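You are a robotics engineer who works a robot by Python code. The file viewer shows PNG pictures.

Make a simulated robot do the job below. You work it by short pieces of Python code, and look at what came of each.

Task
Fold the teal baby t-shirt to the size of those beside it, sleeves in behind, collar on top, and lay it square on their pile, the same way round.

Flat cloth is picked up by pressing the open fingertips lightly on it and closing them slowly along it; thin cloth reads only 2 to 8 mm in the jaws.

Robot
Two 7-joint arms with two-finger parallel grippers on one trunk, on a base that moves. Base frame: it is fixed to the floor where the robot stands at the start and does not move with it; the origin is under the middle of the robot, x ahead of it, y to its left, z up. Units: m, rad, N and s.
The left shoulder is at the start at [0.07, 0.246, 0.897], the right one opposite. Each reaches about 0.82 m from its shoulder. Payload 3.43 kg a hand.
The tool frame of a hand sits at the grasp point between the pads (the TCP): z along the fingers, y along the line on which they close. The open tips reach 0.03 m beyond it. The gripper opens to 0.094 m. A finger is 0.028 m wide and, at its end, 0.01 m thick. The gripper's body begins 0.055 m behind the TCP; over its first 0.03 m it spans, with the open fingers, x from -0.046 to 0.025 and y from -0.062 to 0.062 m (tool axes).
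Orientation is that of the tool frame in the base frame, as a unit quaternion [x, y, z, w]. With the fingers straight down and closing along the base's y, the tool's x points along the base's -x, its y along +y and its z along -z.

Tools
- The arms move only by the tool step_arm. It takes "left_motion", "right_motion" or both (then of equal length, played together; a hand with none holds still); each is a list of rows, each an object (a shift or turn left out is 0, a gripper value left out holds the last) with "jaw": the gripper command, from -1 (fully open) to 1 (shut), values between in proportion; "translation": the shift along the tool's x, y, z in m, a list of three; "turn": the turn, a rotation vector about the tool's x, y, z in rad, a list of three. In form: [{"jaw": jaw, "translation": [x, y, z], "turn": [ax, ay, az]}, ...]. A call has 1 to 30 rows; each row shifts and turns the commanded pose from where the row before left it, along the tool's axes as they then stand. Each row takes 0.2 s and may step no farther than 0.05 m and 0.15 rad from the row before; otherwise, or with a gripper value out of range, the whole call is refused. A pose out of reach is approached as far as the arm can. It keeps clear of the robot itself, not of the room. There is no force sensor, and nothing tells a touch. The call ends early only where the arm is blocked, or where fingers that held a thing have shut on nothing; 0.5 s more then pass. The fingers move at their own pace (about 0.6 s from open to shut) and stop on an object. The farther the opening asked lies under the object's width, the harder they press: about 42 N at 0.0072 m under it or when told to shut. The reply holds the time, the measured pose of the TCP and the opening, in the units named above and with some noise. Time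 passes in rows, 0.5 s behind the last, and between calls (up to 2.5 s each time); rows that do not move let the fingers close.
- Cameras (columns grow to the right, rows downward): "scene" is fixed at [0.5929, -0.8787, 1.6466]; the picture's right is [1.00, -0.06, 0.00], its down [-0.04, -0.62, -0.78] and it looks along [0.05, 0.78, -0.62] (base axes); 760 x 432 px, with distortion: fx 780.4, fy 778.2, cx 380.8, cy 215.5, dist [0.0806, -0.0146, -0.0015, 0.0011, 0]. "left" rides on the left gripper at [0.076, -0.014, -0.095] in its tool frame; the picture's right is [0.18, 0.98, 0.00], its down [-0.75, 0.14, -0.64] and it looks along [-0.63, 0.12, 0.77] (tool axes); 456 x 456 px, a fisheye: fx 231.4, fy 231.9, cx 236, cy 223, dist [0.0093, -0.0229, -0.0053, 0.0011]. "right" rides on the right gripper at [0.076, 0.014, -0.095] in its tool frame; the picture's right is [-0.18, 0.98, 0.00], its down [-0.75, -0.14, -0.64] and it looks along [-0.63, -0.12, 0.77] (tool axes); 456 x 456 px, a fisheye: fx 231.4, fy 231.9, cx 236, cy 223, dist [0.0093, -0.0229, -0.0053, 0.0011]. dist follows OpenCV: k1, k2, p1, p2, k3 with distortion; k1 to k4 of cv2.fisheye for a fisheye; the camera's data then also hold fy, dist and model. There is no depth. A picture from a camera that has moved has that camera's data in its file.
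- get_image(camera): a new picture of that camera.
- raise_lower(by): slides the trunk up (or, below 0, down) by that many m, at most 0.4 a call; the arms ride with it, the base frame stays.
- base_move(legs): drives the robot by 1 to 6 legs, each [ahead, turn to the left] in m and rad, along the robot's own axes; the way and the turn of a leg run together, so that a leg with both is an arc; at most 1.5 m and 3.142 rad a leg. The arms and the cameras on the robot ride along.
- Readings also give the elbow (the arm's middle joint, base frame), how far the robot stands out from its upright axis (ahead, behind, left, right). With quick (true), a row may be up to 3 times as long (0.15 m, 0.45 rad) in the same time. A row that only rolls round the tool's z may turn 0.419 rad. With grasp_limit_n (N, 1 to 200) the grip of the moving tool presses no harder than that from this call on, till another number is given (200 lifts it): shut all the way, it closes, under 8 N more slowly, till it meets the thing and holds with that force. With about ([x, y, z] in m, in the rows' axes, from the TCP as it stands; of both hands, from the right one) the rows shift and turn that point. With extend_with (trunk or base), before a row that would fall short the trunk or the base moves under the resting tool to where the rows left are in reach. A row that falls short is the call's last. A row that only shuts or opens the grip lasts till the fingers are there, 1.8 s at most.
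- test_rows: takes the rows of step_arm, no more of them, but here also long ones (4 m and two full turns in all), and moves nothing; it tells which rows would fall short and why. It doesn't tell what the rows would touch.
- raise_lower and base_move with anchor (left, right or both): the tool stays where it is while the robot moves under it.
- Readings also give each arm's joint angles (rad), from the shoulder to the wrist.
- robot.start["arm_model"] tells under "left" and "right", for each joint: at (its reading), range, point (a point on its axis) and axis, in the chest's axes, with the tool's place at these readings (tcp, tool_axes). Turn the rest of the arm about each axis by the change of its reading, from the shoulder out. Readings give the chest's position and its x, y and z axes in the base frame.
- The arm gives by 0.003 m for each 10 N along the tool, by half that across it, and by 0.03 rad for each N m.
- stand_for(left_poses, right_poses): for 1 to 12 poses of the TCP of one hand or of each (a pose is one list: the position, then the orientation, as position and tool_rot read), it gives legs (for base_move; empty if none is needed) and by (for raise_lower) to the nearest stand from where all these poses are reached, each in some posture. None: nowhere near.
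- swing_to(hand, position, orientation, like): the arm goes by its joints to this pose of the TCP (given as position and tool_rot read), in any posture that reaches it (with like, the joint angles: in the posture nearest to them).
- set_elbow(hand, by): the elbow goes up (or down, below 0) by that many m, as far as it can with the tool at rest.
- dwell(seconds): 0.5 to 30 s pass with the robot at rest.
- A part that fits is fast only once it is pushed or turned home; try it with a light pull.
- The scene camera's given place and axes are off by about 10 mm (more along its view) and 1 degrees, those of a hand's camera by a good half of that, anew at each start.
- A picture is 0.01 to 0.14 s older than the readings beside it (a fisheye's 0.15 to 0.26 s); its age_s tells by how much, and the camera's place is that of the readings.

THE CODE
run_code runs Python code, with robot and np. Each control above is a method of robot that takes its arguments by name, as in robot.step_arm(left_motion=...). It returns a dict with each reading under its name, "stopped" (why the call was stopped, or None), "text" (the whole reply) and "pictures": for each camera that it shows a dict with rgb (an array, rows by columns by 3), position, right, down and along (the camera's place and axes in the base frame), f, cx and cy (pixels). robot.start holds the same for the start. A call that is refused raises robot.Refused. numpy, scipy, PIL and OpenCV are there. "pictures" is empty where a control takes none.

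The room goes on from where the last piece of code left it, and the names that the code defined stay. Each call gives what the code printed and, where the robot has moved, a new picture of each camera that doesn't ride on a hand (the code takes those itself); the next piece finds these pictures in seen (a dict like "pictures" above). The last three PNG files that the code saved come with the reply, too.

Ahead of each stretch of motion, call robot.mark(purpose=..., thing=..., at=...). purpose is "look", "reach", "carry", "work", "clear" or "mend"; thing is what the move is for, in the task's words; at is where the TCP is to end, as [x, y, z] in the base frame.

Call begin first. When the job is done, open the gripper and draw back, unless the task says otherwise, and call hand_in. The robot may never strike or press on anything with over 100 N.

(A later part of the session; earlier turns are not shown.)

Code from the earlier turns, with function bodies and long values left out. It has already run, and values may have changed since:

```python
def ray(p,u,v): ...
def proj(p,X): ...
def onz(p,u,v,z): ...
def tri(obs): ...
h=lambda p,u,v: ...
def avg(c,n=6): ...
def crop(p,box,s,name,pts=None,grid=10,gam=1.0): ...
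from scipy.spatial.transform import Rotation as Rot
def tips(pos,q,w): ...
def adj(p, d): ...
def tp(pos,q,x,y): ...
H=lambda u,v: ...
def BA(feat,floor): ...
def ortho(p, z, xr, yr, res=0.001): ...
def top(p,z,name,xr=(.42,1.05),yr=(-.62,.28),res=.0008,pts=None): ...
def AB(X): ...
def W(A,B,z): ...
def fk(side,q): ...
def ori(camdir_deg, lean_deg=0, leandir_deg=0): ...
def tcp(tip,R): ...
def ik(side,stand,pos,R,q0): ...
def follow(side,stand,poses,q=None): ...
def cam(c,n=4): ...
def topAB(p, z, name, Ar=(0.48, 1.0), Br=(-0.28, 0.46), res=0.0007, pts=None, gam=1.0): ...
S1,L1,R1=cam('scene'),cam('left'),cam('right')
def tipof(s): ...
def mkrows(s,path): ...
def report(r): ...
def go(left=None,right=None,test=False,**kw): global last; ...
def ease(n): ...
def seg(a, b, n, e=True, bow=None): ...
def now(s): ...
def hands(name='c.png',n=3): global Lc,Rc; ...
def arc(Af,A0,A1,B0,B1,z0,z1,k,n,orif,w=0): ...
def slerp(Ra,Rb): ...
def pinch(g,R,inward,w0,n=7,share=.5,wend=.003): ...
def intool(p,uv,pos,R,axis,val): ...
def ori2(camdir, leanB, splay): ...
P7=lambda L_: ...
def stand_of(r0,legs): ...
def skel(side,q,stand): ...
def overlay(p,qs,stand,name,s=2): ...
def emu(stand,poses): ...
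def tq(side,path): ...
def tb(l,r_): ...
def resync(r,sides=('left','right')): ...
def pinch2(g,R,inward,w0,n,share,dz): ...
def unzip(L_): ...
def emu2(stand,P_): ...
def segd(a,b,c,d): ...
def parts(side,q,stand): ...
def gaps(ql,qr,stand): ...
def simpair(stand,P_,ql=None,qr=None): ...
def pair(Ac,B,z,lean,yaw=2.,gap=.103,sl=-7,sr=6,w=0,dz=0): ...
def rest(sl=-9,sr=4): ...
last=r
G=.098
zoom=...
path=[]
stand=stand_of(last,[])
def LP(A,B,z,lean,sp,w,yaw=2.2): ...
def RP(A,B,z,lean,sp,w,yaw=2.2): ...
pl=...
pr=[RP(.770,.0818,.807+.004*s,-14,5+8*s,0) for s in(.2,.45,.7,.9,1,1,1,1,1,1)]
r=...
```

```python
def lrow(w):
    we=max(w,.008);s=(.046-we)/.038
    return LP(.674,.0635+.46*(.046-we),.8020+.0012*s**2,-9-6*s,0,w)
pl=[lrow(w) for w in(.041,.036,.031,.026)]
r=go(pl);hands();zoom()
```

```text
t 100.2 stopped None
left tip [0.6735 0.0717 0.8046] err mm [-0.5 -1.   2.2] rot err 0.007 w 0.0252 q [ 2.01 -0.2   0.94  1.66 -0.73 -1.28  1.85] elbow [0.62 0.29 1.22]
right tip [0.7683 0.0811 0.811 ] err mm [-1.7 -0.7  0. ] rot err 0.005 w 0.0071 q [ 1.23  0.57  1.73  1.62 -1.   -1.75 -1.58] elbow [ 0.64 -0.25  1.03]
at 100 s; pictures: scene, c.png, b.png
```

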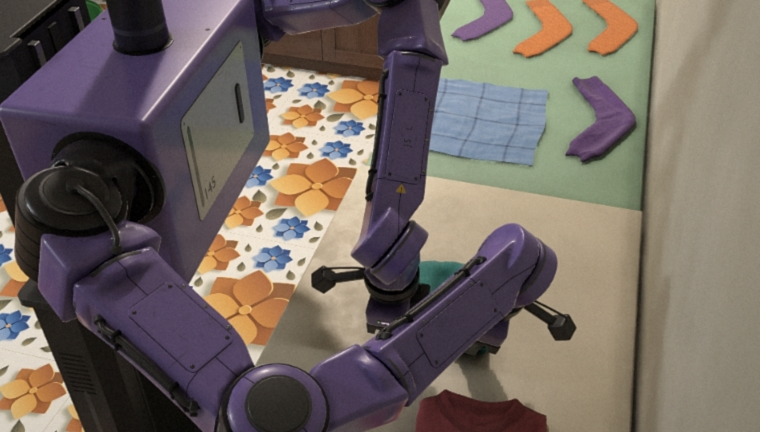

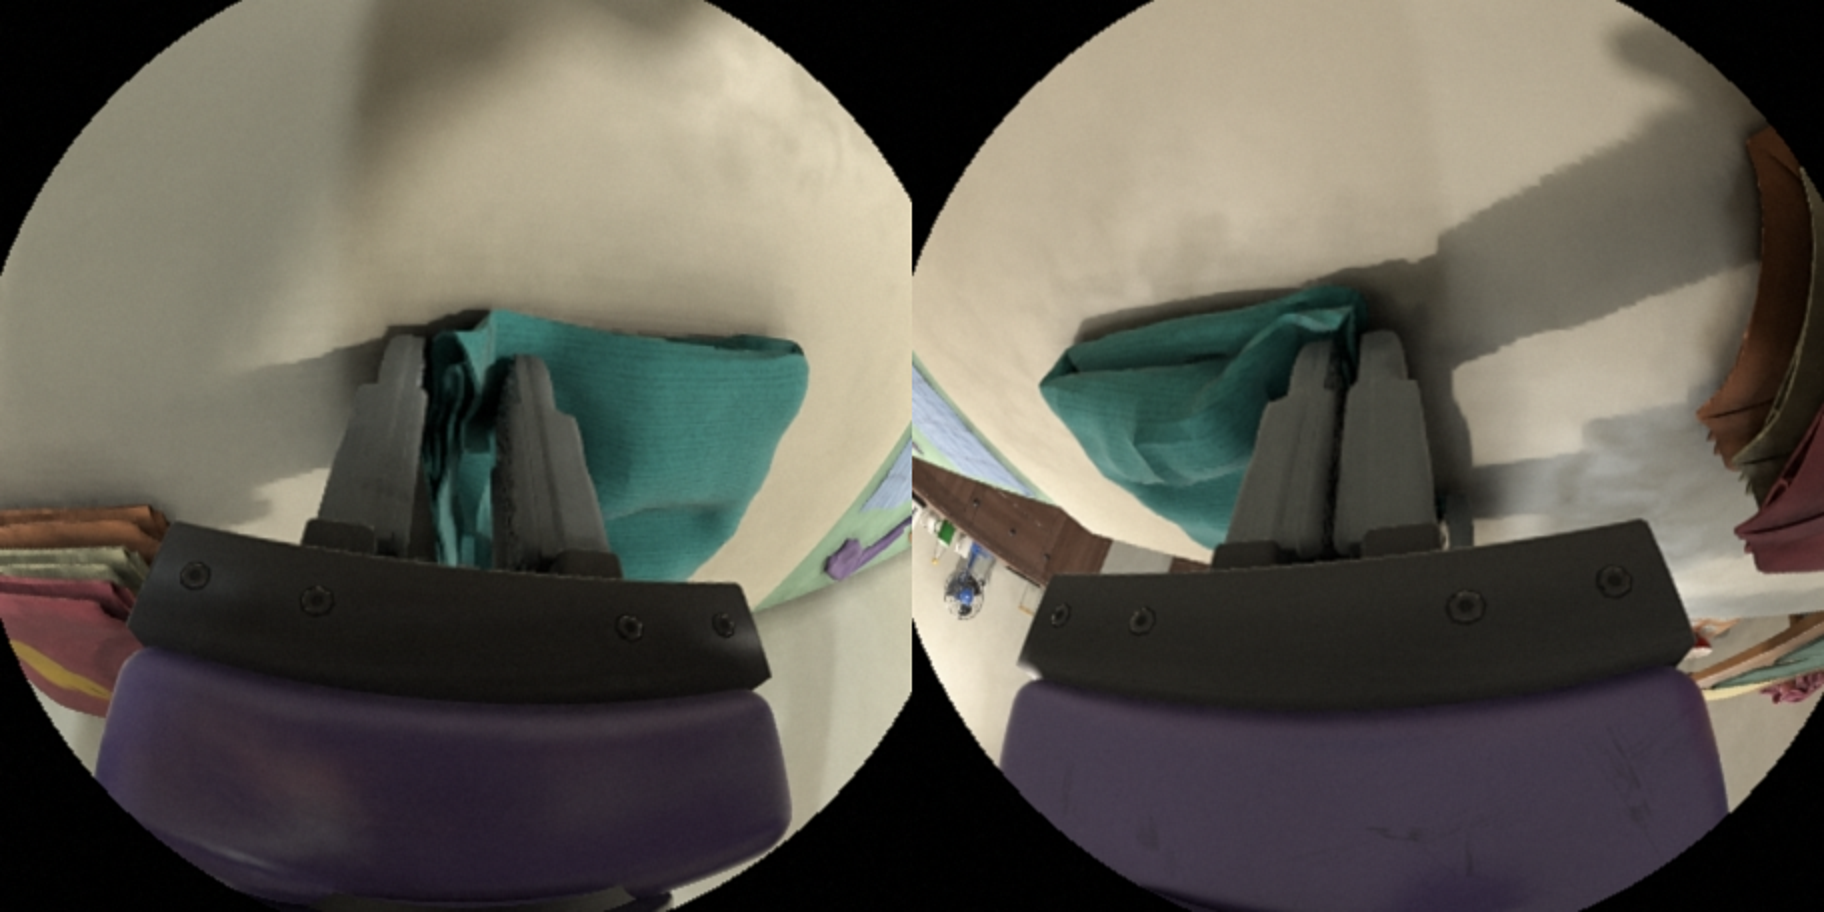

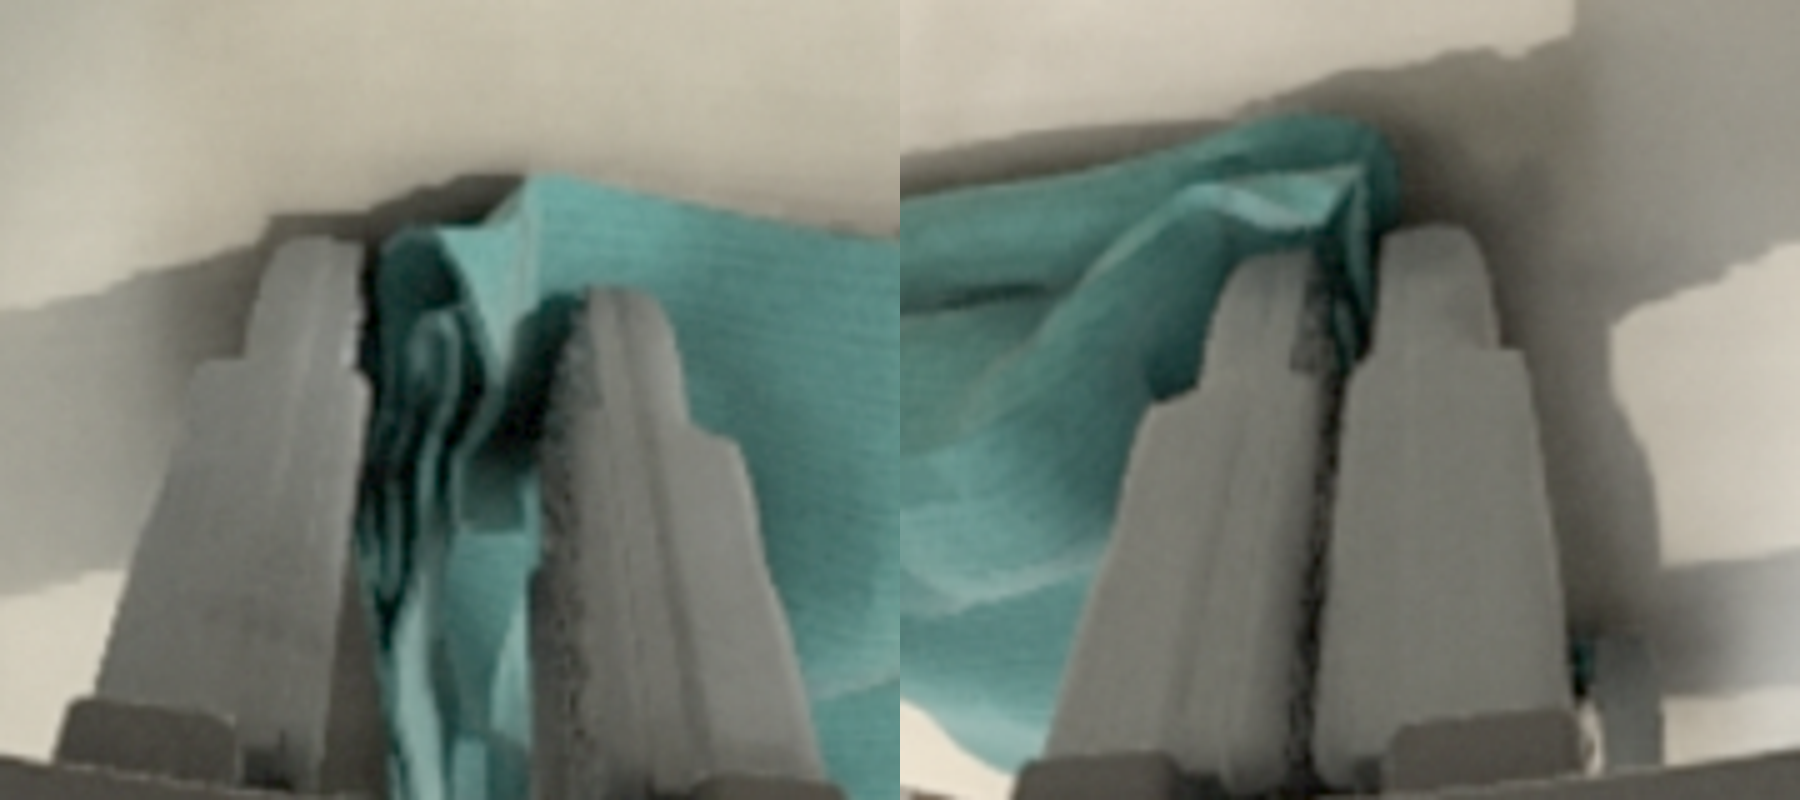

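```python
pl=[lrow(w) for w in(.020,.014,0)]
r=go(pl);hands();zoom()
```

```text
t 101.3 stopped None
left tip [0.6735 0.0793 0.8071] err mm [-0.5 -1.6  3.9] rot err 0.005 w 0.0067 q [ 2.03 -0.22  0.93  1.64 -0.7  -1.33  1.86] elbow [0.62 0.28 1.22]
right tip [0.7682 0.0811 0.8111] err mm [-1.8 -0.7  0.1] rot err 0.003 w 0.0071 q [ 1.23  0.57  1.73  1.62 -1.   -1.75 -1.58] elbow [ 0.64 -0.25  1.03]
at 101 s; pictures: scene, c.png, b.png
```

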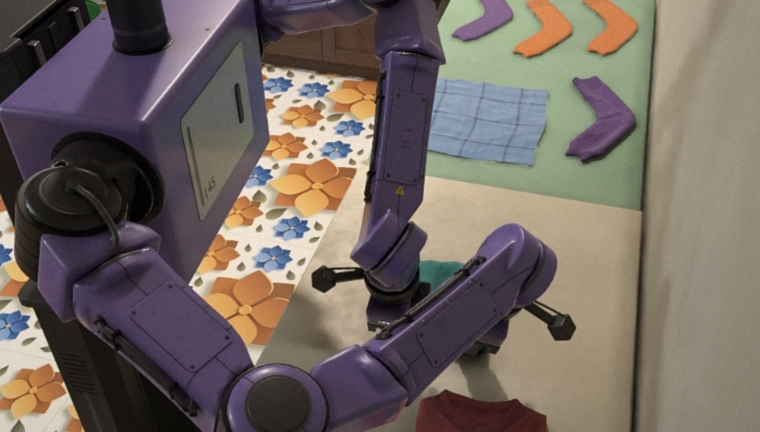

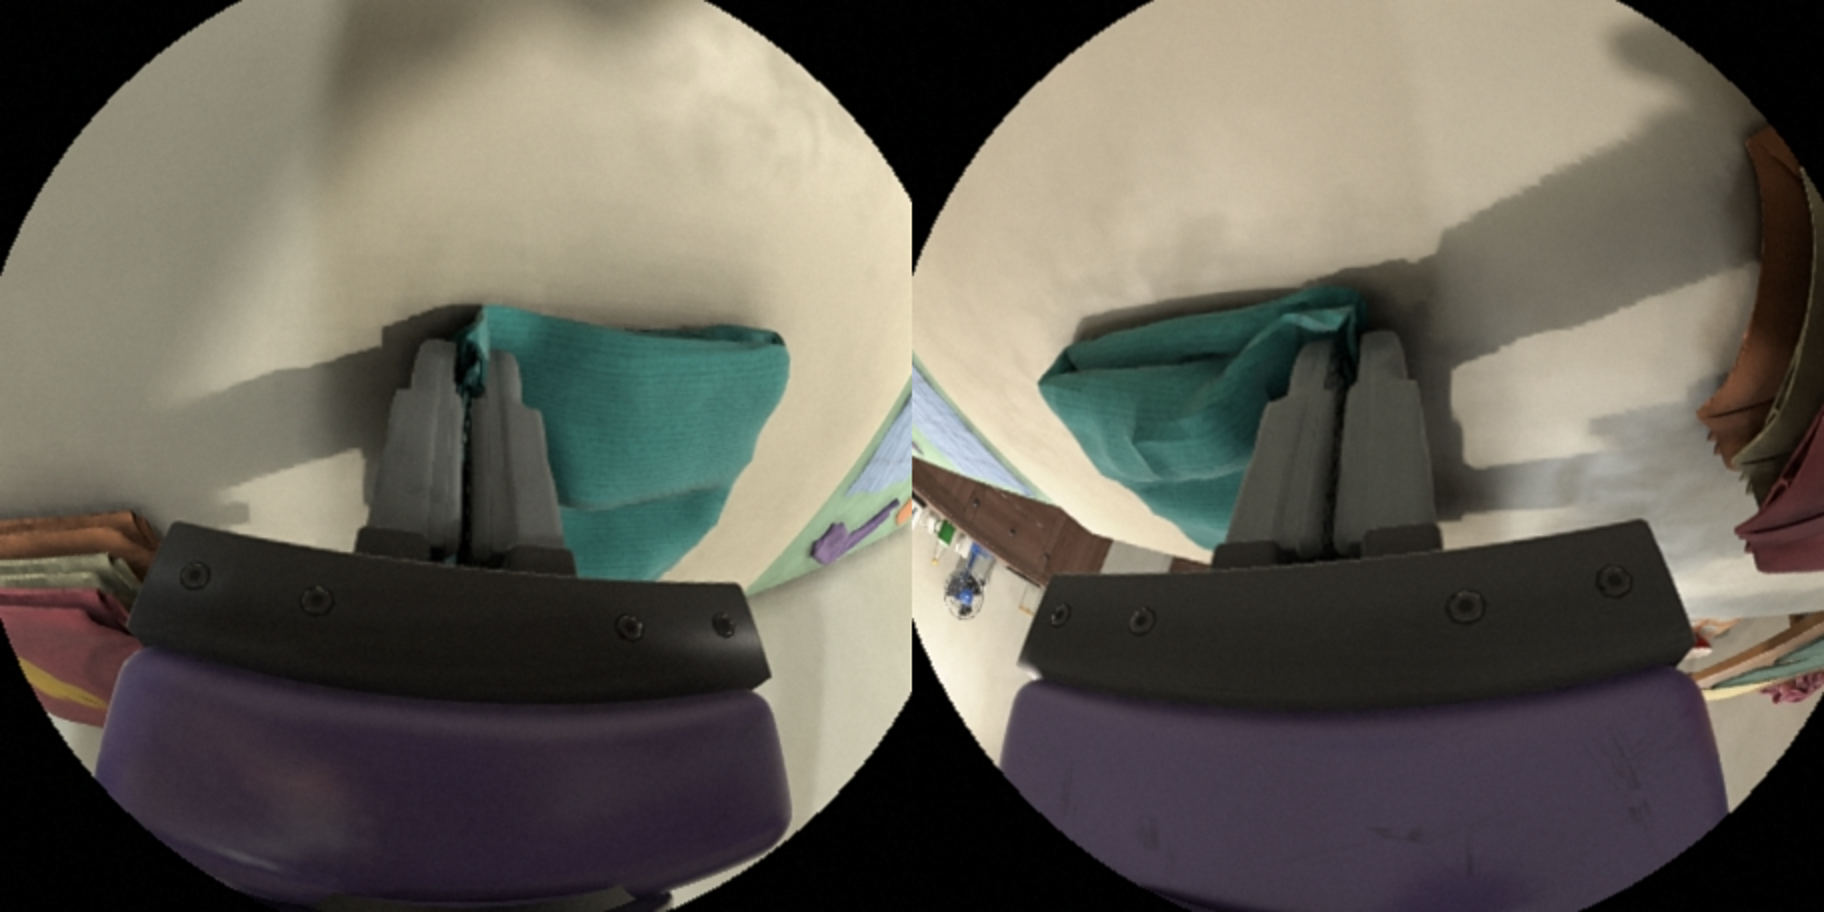

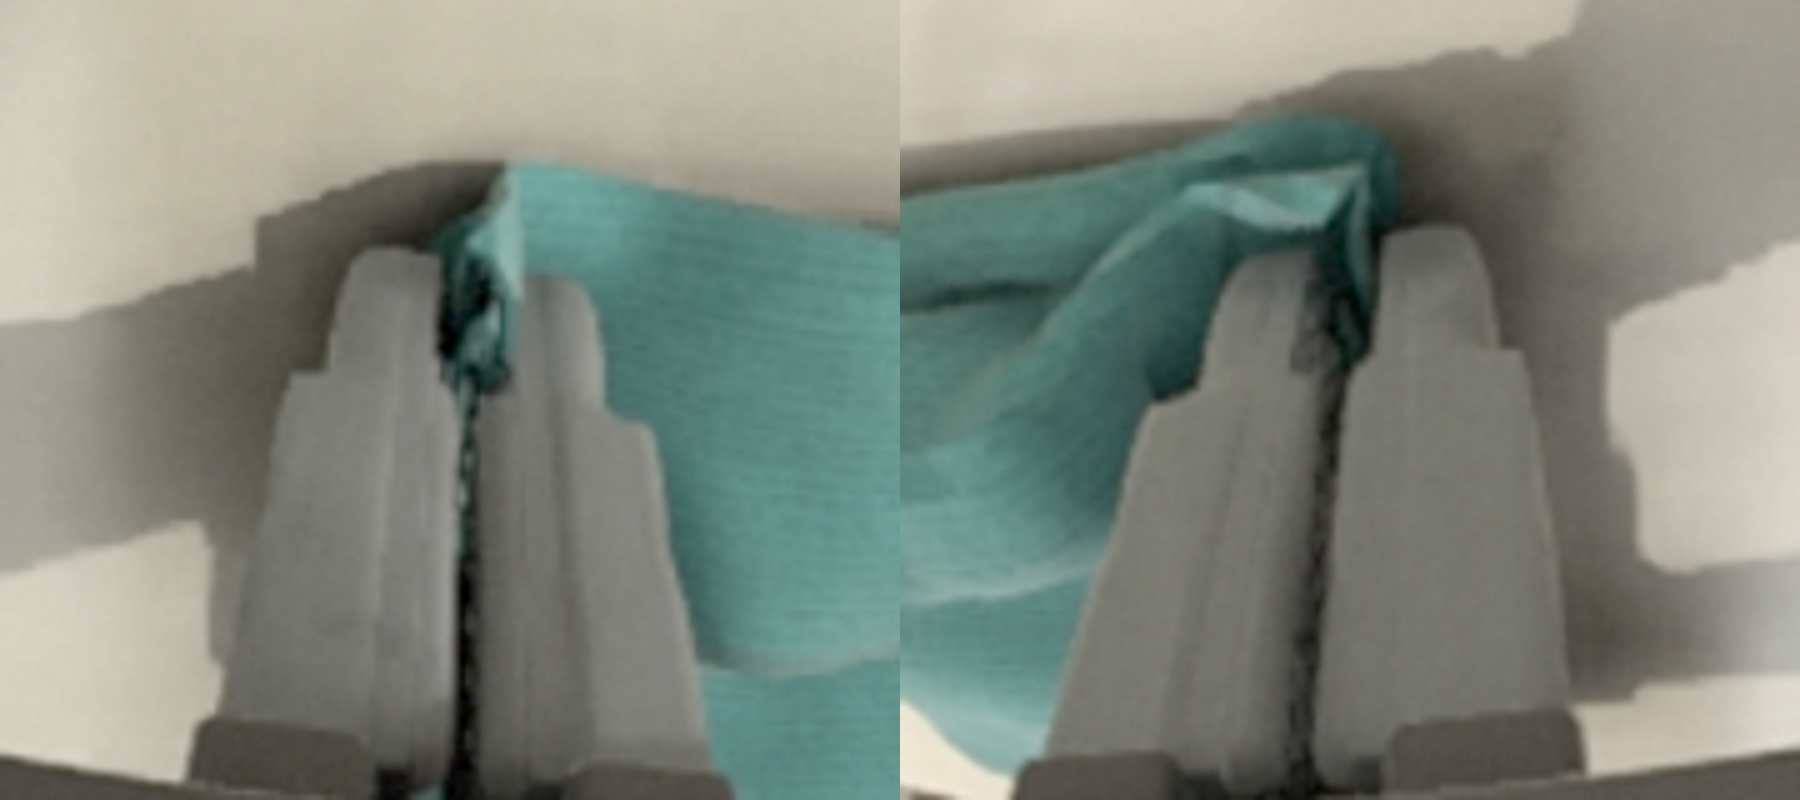

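```python
stand=stand_of(last,[])
key=[ # Ac,B,z,leanL,leanR,yaw,gap,sl,sr
 (.722,.082,.812,-14,-14,1.3,.096,-1,12),
 (.722,.086,.828,-12,-12,1.5,.097,-2.5,10.5),
 (.722,.091,.852,-8,-9,1.7,.098,-4,9),
 (.723,.095,.880,-3,-5,2,.099,-5,8),
 (.725,.096,.908,2,-2,2.5,.099,-6,7),
 (.729,.093,.936,7,1,3,.099,-6.5,6),
 (.735,.085,.963,12,4,3.6,.099,-7,5.5),
 (.743,.072,.987,17,6,4.3,.099,-7,5),
 (.753,.054,1.007,21,8,5,.099,-7,4.5),
 (.763,.033,1.021,25,10,5.8,.099,-7,4),
 (.773,.012,1.029,28,11,6.5,.099,-7,3.5),
 (.781,-.006,1.032,30,12,7,.099,-7,3),
 (.786,-.018,1.033,31,13,7.3,.099,-7,3)]
K=lambda k,w=0:pair(k[0],k[1],k[2],(k[3],k[4]),k[5],k[6],k[7],k[8],w)
path=[K(k) for k in key]
simpair(stand,path[::2])
pl,pr=unzip(path)
r=go(pl,pr,test=True)
if 'every row' in r['text']:
    robot.mark(purpose='carry',thing='folded teal baby t-shirt',at=tcp(W(.862,-.045,.88),ori2(9,38,2)).tolist())
    r=go(pl,pr);print(gaps(last['left_joint angles'],last['right_joint angles'],stand_of(last,[])));hands();S2=cam('scene')
    topAB(Lc,.85,'a.png',Ar=(.66,.96),Br=(-.25,.08),res=.0004,gam=.7)
    topAB(Rc,.85,'b.png',Ar=(.66,.96),Br=(-.25,.08),res=.0004,gam=.7)
```

```text
[0.67 0.08 0.81] 0.000 0.000 ([(0.022, 'box', 'box'), (0.026, 'wrist', 'fore'), (0.032, 'wrist', 'wrist')], np.float64(0.095)) [-0.01  1.68] [0.58 1.64]
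[0.67 0.09 0.85] 0.000 0.000 ([(0.024, 'box', 'box'), (0.034, 'wrist', 'fore'), (0.034, 'wrist', 'wrist')], np.float64(0.1)) [0.08 1.85] [0.51 1.66]
[0.68 0.09 0.91] 0.000 0.000 ([(0.025, 'box', 'box'), (0.036, 'wrist', 'wrist'), (0.04, 'wrist', 'fore')], np.float64(0.101)) [0.24 2.  ] [0.39 1.63]
[0.69 0.08 0.96] 0.000 0.000 ([(0.026, 'box', 'box'), (0.036, 'wrist', 'wrist'), (0.043, 'wrist', 'fore')], np.float64(0.095)) [0.36 2.03] [0.32 1.56]
[0.7  0.05 1.01] 0.000 0.000 ([(0.026, 'box', 'box'), (0.037, 'wrist', 'wrist'), (0.044, 'wrist', 'fore')], np.float64(0.08)) [0.38 1.95] [0.32 1.5 ]
[0.72 0.01 1.03] 0.000 0.000 ([(0.028, 'box', 'box'), (0.04, 'wrist', 'wrist'), (0.043, 'body', 'box')], np.float64(0.064)) [0.3  1.84] [0.35 1.48]
[ 0.74 -0.02  1.03] 0.000 0.000 ([(0.028, 'box', 'box'), (0.039, 'wrist', 'wrist'), (0.042, 'body', 'box')], np.float64(0.053)) [0.22 1.75] [0.39 1.48]
max step 0.02904161360699978 0.08940528262786332 [13, 13]
every row is in reach
t 104.4 stopped None
left tip [ 0.7363 -0.0241  1.0333] err mm [-0.6  0.1  0.3] rot err 0.004 w 0.005 q [ 2.2   0.2   1.28  1.76 -0.82 -0.93  1.76] elbow [0.59 0.4  1.28]
right tip [ 0.8343 -0.0117  1.0332] err mm [-0.8 -0.   0.2] rot err 0.006 w 0.0069 q [ 1.89  0.5   1.52  1.48 -0.44 -2.46 -1.26] elbow [ 0.65 -0.24  1.2 ]
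([(0.027, 'box', 'box'), (0.038, 'body', 'fore'), (0.039, 'wrist', 'wrist')], np.float64(0.054))
at 106 s; pictures: scene, c.png, a.png, b.png
```

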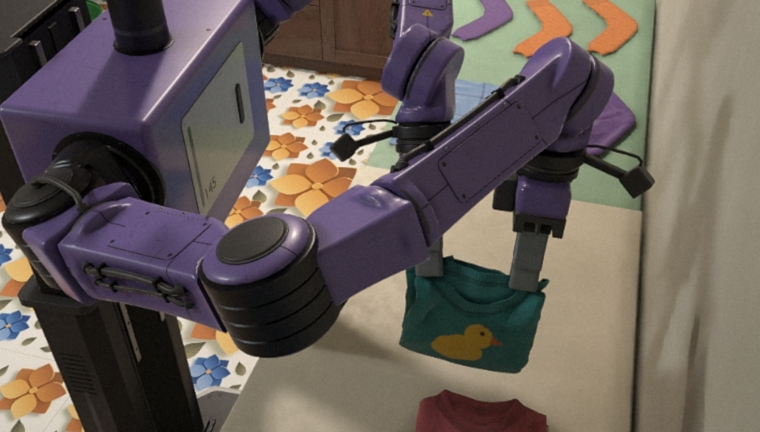

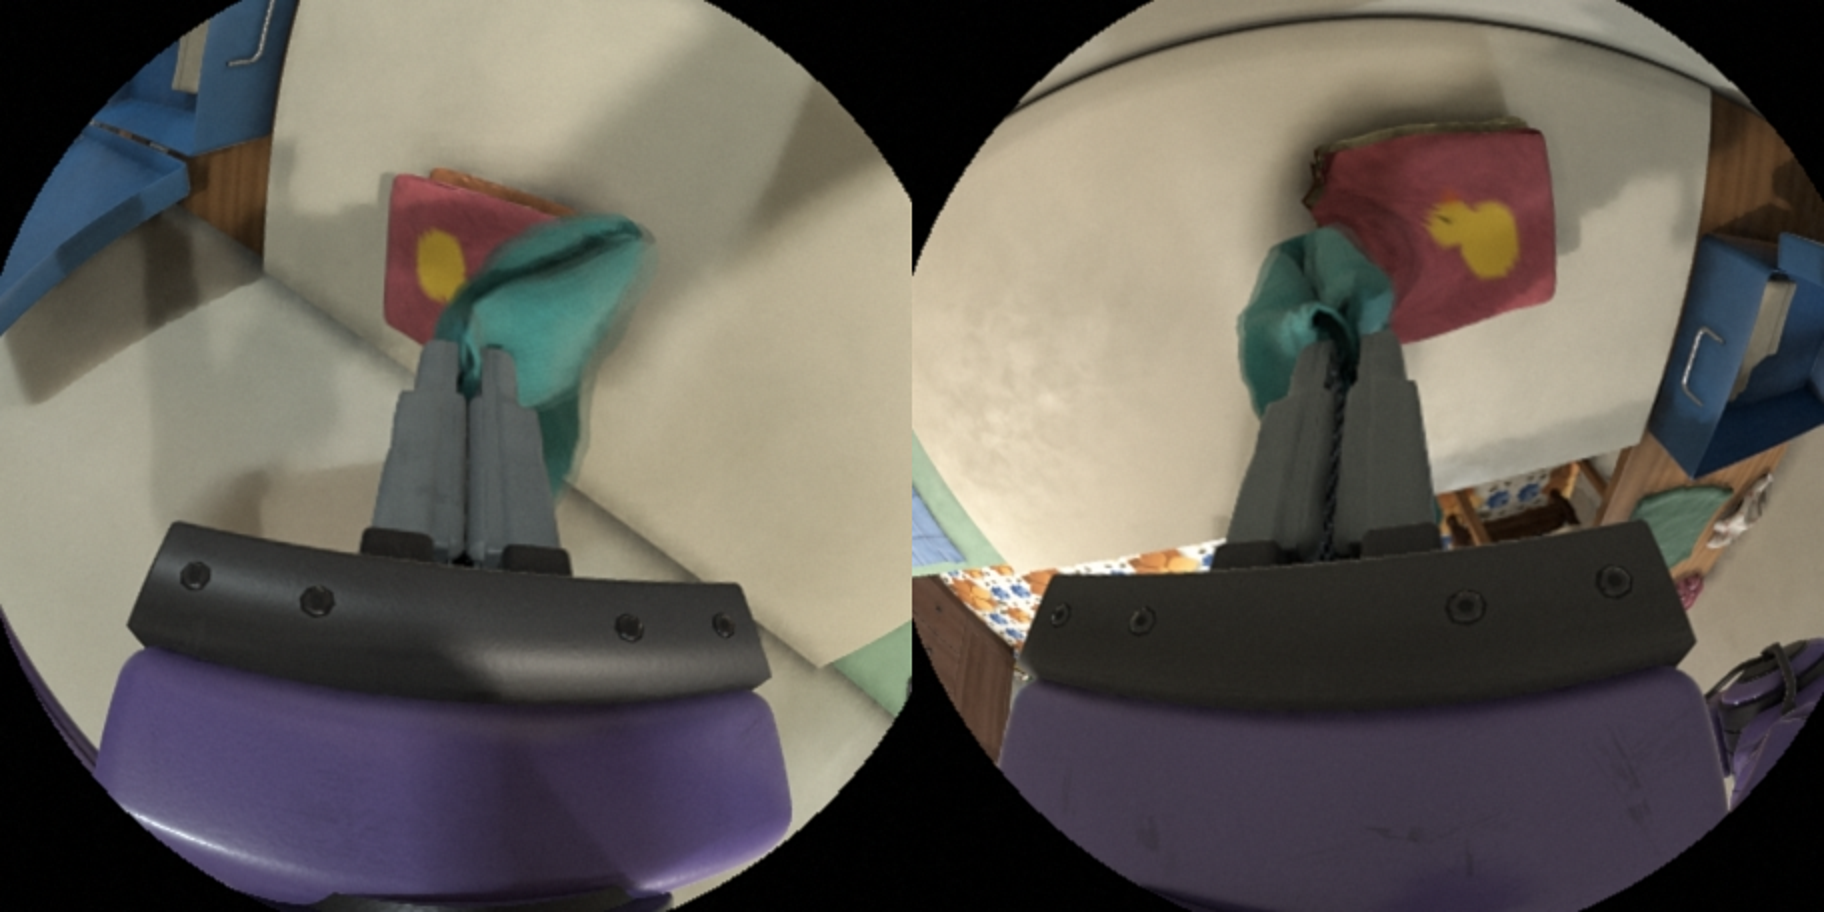

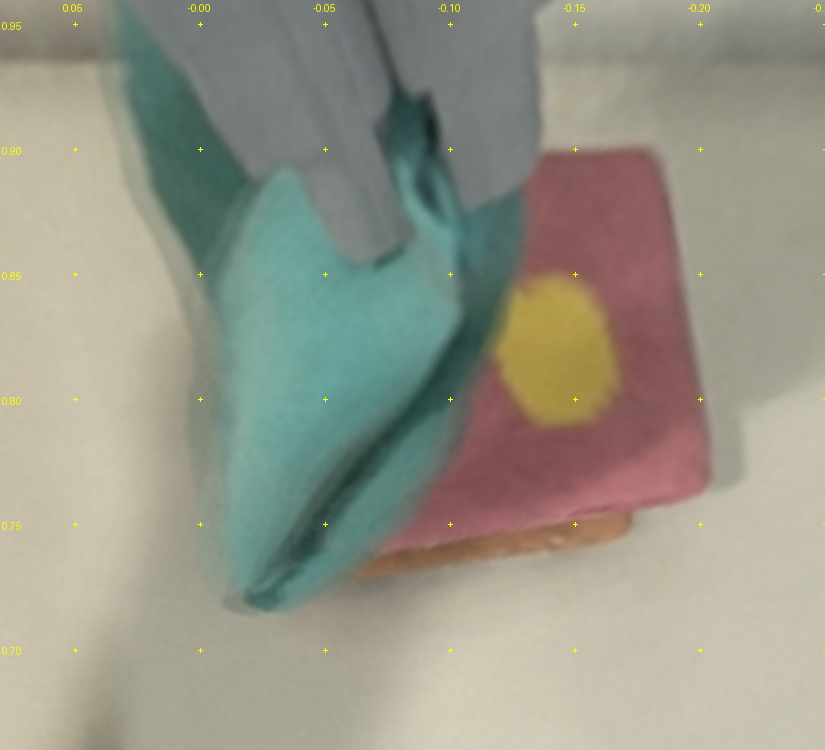

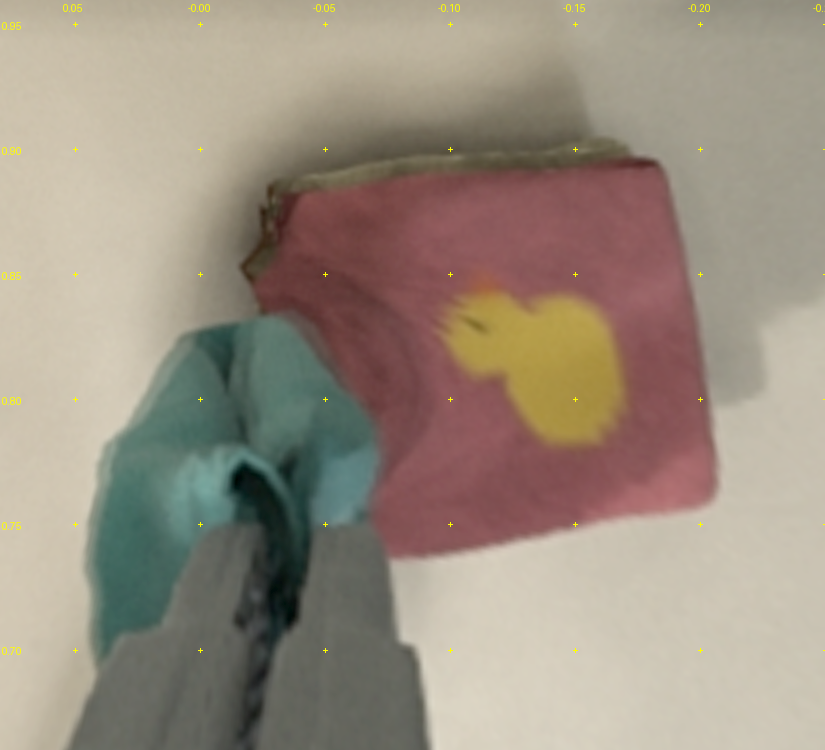

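```python
S2=cam('scene',6);Lc,Rc=cam('left',6),cam('right',6)
crop(S2,(385,230,565,385),6,'a.png',gam=.55)
crop(Lc,(200,90,350,260),6,'b.png',gam=.65)
crop(Rc,(140,95,260,225),8,'c.png',gam=.55)
```

```text
at 106 s; pictures: a.png, b.png, c.png
```

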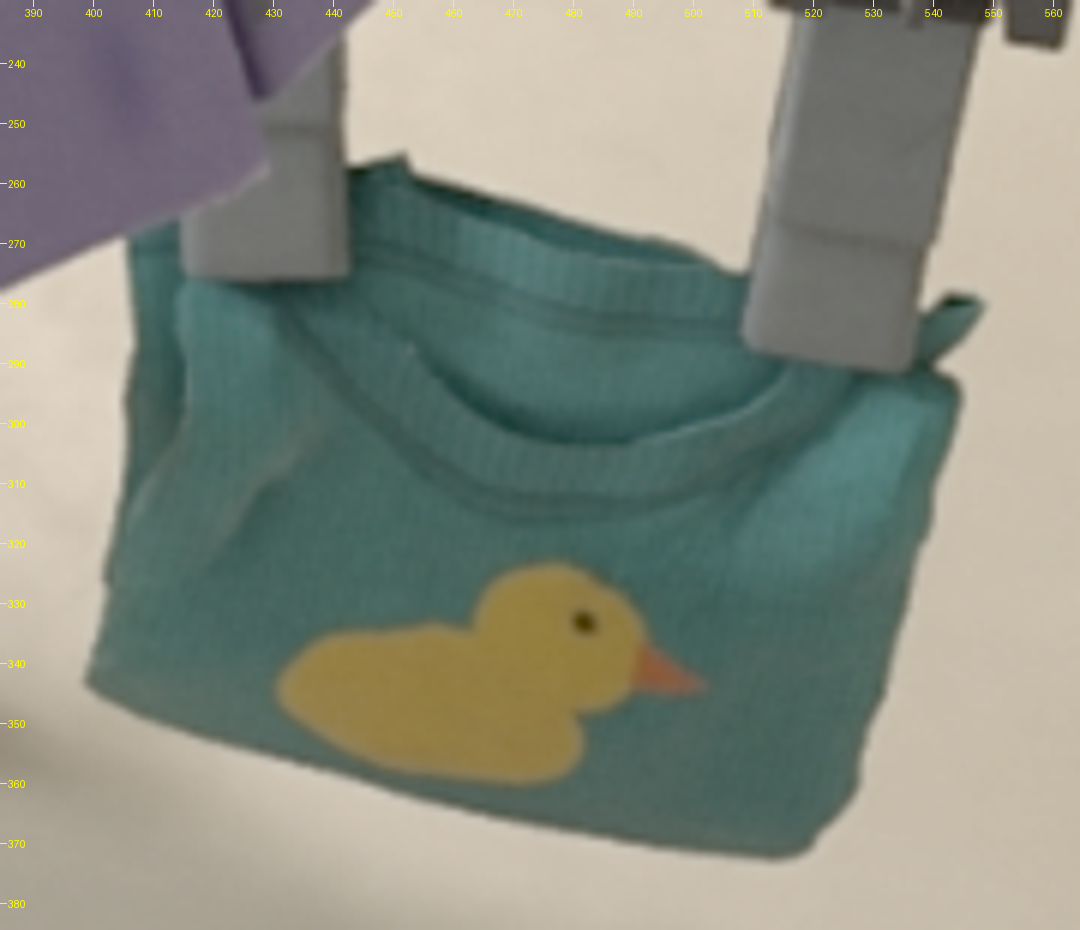

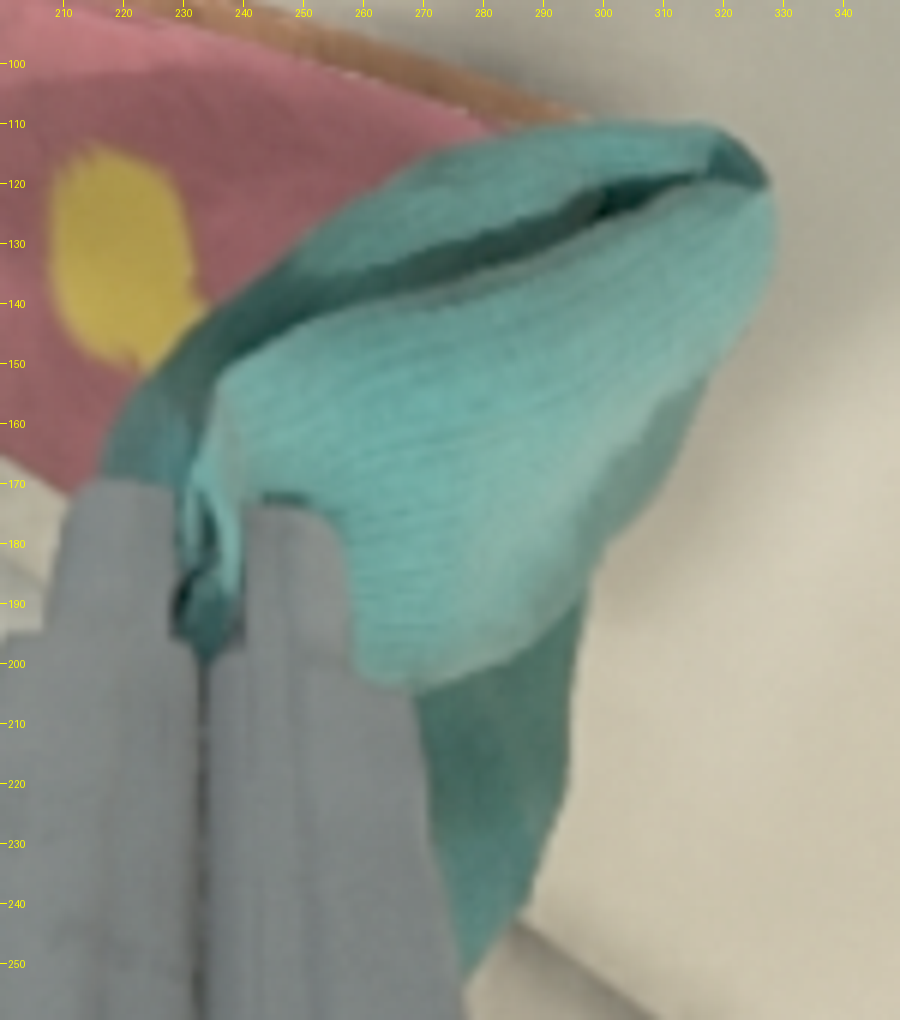

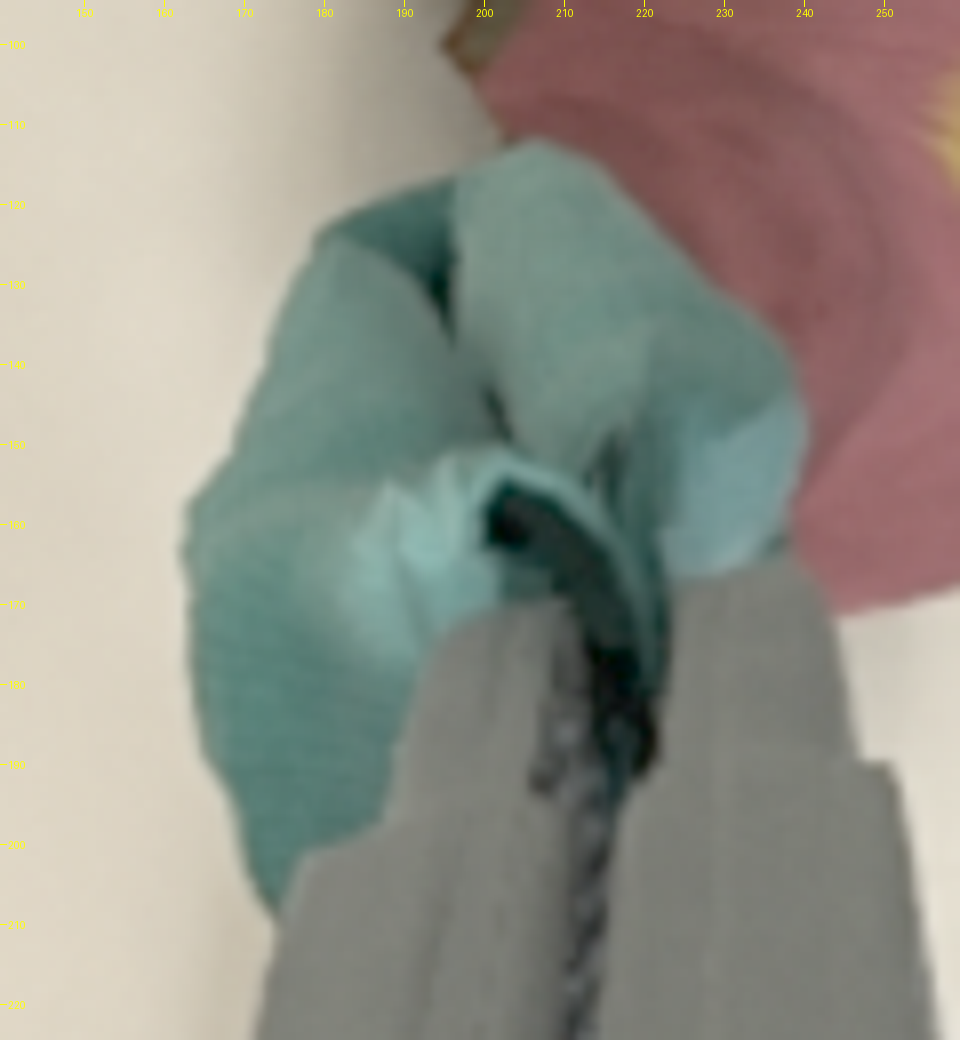

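```python
for n,o in {'bottom near':[(S2,399,343),(Lc,321,114)],'bottom far':[(S2,520,370),(Rc,198,116)],'far shoulder':[(S2,544,294),(Rc,236,152)],
 'pile near fold':[(Lc,*H(397,175)),(Rc,*H(1554-912,297)),(R1,*H(1105-912,303))],'pile far fold':[(Lc,*H(385,320)),(Rc,*H(1542-912,131))]}.items():
    X,e=tri(o);print(n,AB(X),e)
print('wall',[AB(onz(Rc,*H(u-912,v),.8)) for u,v in[(1330,20),(1330,13),(1500,32),(1500,25)]],AB(Rc['position']))
crop(Rc,(120,0,330,60),6,'a.png',gam=.8,pts=[W(a,b,.8) for a in(.985,.99,.995,1.0,1.01) for b in(-.1,0)])
```

```text
bottom near [ 0.7011 -0.0145  0.8972] [0.0023, 0.0023]
bottom far [ 0.845  -0.0148  0.8963] [0.0016, 0.0016]
far shoulder [ 0.857  -0.0228  1.0354] [0.0013, 0.0013]
pile near fold [ 0.7621 -0.2023  0.8509] [0.0022, 0.0035, 0.0025]
pile far fold [ 0.896  -0.1806  0.8533] [0.0014, 0.0014]
wall [array([ 0.9842, -0.0508,  0.8   ]), array([ 0.9903, -0.0511,  0.8   ]), array([ 0.979 , -0.1785,  0.8   ]), array([ 0.9857, -0.1788,  0.8   ])] [0.9074 0.0033 1.1489]
at 106 s; pictures: a.png
```

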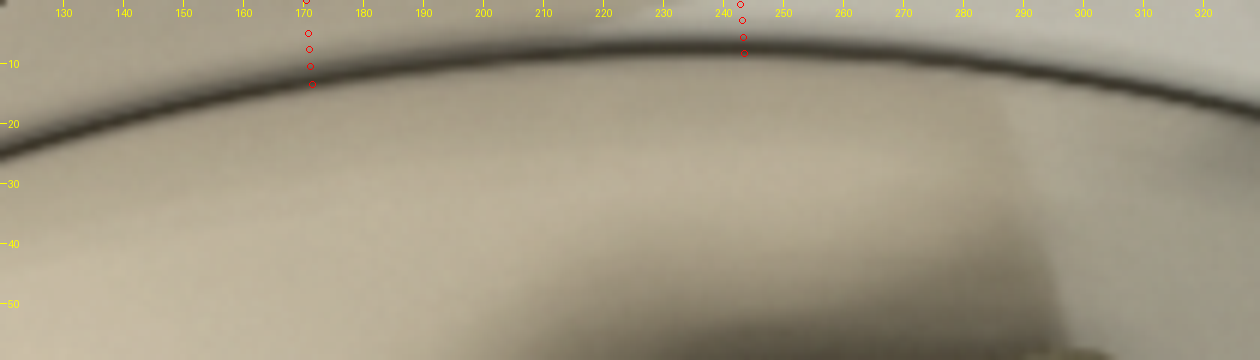

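```python
key1=[(.792,-.036,1.032,33,14,7.8,.099,-7.5,2),(.800,-.062,1.030,35,15,8.4,.099,-8.5,.5),(.809,-.092,1.027,37,16,9,.099,-9.5,-1),(.818,-.122,1.024,39,17,9.6,.099,-10.5,-2.5),
 (.826,-.150,1.021,41,18,10.2,.099,-11.5,-4),(.832,-.174,1.018,43,19,10.7,.099,-12,-5),(.835,-.192,1.014,44,20,11,.099,-12.5,-6),(.837,-.204,1.009,45,21,11,.099,-13,-6.5),(.838,-.210,1.002,45,21,11,.099,-13,-6.5),(.838,-.211,.995,45,22,11,.099,-13,-6.5)]
key2=[(.837,-.205,.988,45,22,11,.099,-13,-6.5),(.835,-.193,.982,45,23,11,.099,-13,-6),(.832,-.177,.974,45,25,11,.099,-12.5,-5),(.829,-.159,.964,46,27,11,.099,-12,-4),(.826,-.141,.952,46,29,11,.099,-11.5,-3),(.823,-.124,.939,47,31,10.7,.099,-11,-2),(.820,-.108,.925,47,33,10.5,.099,-10.5,-1)]
key3=[(.817,-.093,.911,48,35,10.3,.099,-10,0),(.815,-.079,.898,48,37,10.1,.099,-9.5,1),(.813,-.067,.886,48,39,10,.099,-9,2),(.811,-.057,.877,48,40,10,.099,-9,2.5)]
path=[K(k) for k in key1+key2+key3]
simpair(stand,path[1::2])
pl,pr=unzip(path);r=go(pl,pr,test=True)
```

```text
[ 0.75 -0.07  1.03] 0.000 0.000 ([(0.028, 'box', 'box'), (0.04, 'body', 'box'), (0.04, 'box', 'body')], np.float64(0.046)) [0.1  1.65] [0.51 1.54]
[ 0.77 -0.13  1.02] 0.000 0.000 ([(0.028, 'box', 'box'), (0.038, 'body', 'box'), (0.038, 'box', 'body')], np.float64(0.037)) [-0.06  1.46] [0.65 1.59]
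[ 0.78 -0.18  1.02] 0.000 0.000 ([(0.029, 'box', 'box'), (0.035, 'body', 'box'), (0.035, 'body', 'fore')], np.float64(0.03)) [-0.22  1.27] [0.78 1.62]
[ 0.79 -0.21  1.01] 0.000 0.000 ([(0.029, 'box', 'box'), (0.032, 'body', 'fore'), (0.034, 'body', 'box')], np.float64(0.03)) [-0.32  1.15] [0.86 1.66]
[ 0.79 -0.22  1.  ] 0.000 0.000 ([(0.027, 'box', 'box'), (0.032, 'wrist', 'fore'), (0.033, 'body', 'fore')], np.float64(0.03)) [-0.35  1.11] [0.87 1.67]
[ 0.79 -0.2   0.98] 0.000 0.000 ([(0.027, 'box', 'box'), (0.034, 'wrist', 'fore'), (0.035, 'body', 'box')], np.float64(0.032)) [-0.28  1.22] [0.82 1.68]
[ 0.78 -0.17  0.96] 0.000 0.000 ([(0.026, 'box', 'box'), (0.034, 'wrist', 'wrist'), (0.035, 'wrist', 'fore')], np.float64(0.035)) [-0.13  1.41] [0.66 1.67]
[ 0.77 -0.13  0.94] 0.000 0.000 ([(0.025, 'box', 'box'), (0.032, 'wrist', 'wrist'), (0.035, 'wrist', 'fore')], np.float64(0.037)) [0.01 1.56] [0.47 1.62]
[ 0.77 -0.1   0.91] 0.000 0.000 ([(0.024, 'box', 'box'), (0.032, 'wrist', 'wrist'), (0.034, 'wrist', 'fore')], np.float64(0.039)) [0.13 1.67] [0.29 1.55]
[ 0.76 -0.08  0.89] 0.000 0.000 ([(0.024, 'box', 'box'), (0.03, 'wrist', 'fore'), (0.031, 'wrist', 'wrist')], np.float64(0.039)) [0.22 1.73] [0.16 1.44]
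max step 0.03127559336793101 0.04321669542050757 [21, 21]
every row is in reach
at 106 s; pictures: scene
```

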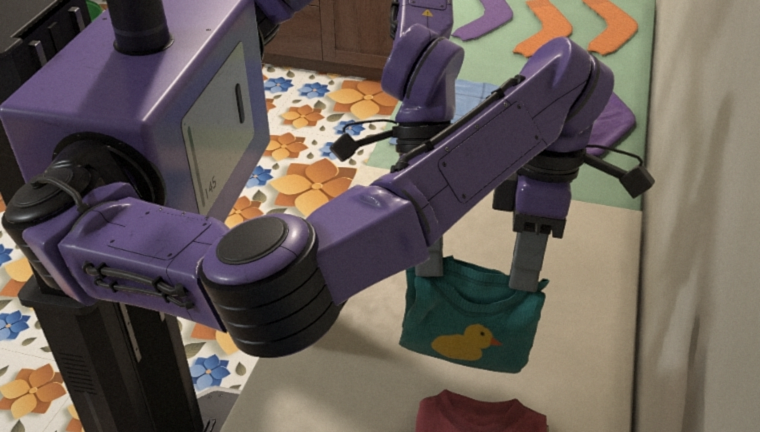

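```python
pl,pr=unzip([K(k) for k in key1]);r=go(pl,pr)
print(gaps(last['left_joint angles'],last['right_joint angles'],stand_of(last,[])));hands()
topAB(Lc,.852,'a.png',Ar=(.68,.96),Br=(-.3,.02),res=.0004,gam=.7)
topAB(Rc,.852,'b.png',Ar=(.68,.96),Br=(-.3,.02),res=.0004,gam=.7)
```

```text
t 108.6 stopped None
left tip [ 0.7883 -0.221   0.9951] err mm [-1.2 -0.5  0.1] rot err 0.006 w 0.005 q [ 1.85 -0.37  1.38  1.12 -1.34 -0.78  2.02] elbow [0.61 0.24 1.18]
right tip [ 0.8841 -0.2018  0.9948] err mm [-2.5 -0.2 -0.2] rot err 0.002 w 0.0069 q [ 1.68  0.95  1.65  1.68 -1.01 -2.35 -1.75] elbow [ 0.6  -0.34  1.14]
([(0.008, 'body', 'fore'), (0.026, 'box', 'box'), (0.029, 'wrist', 'fore')], np.float64(0.032))
at 109 s; pictures: scene, c.png, a.png, b.png
```

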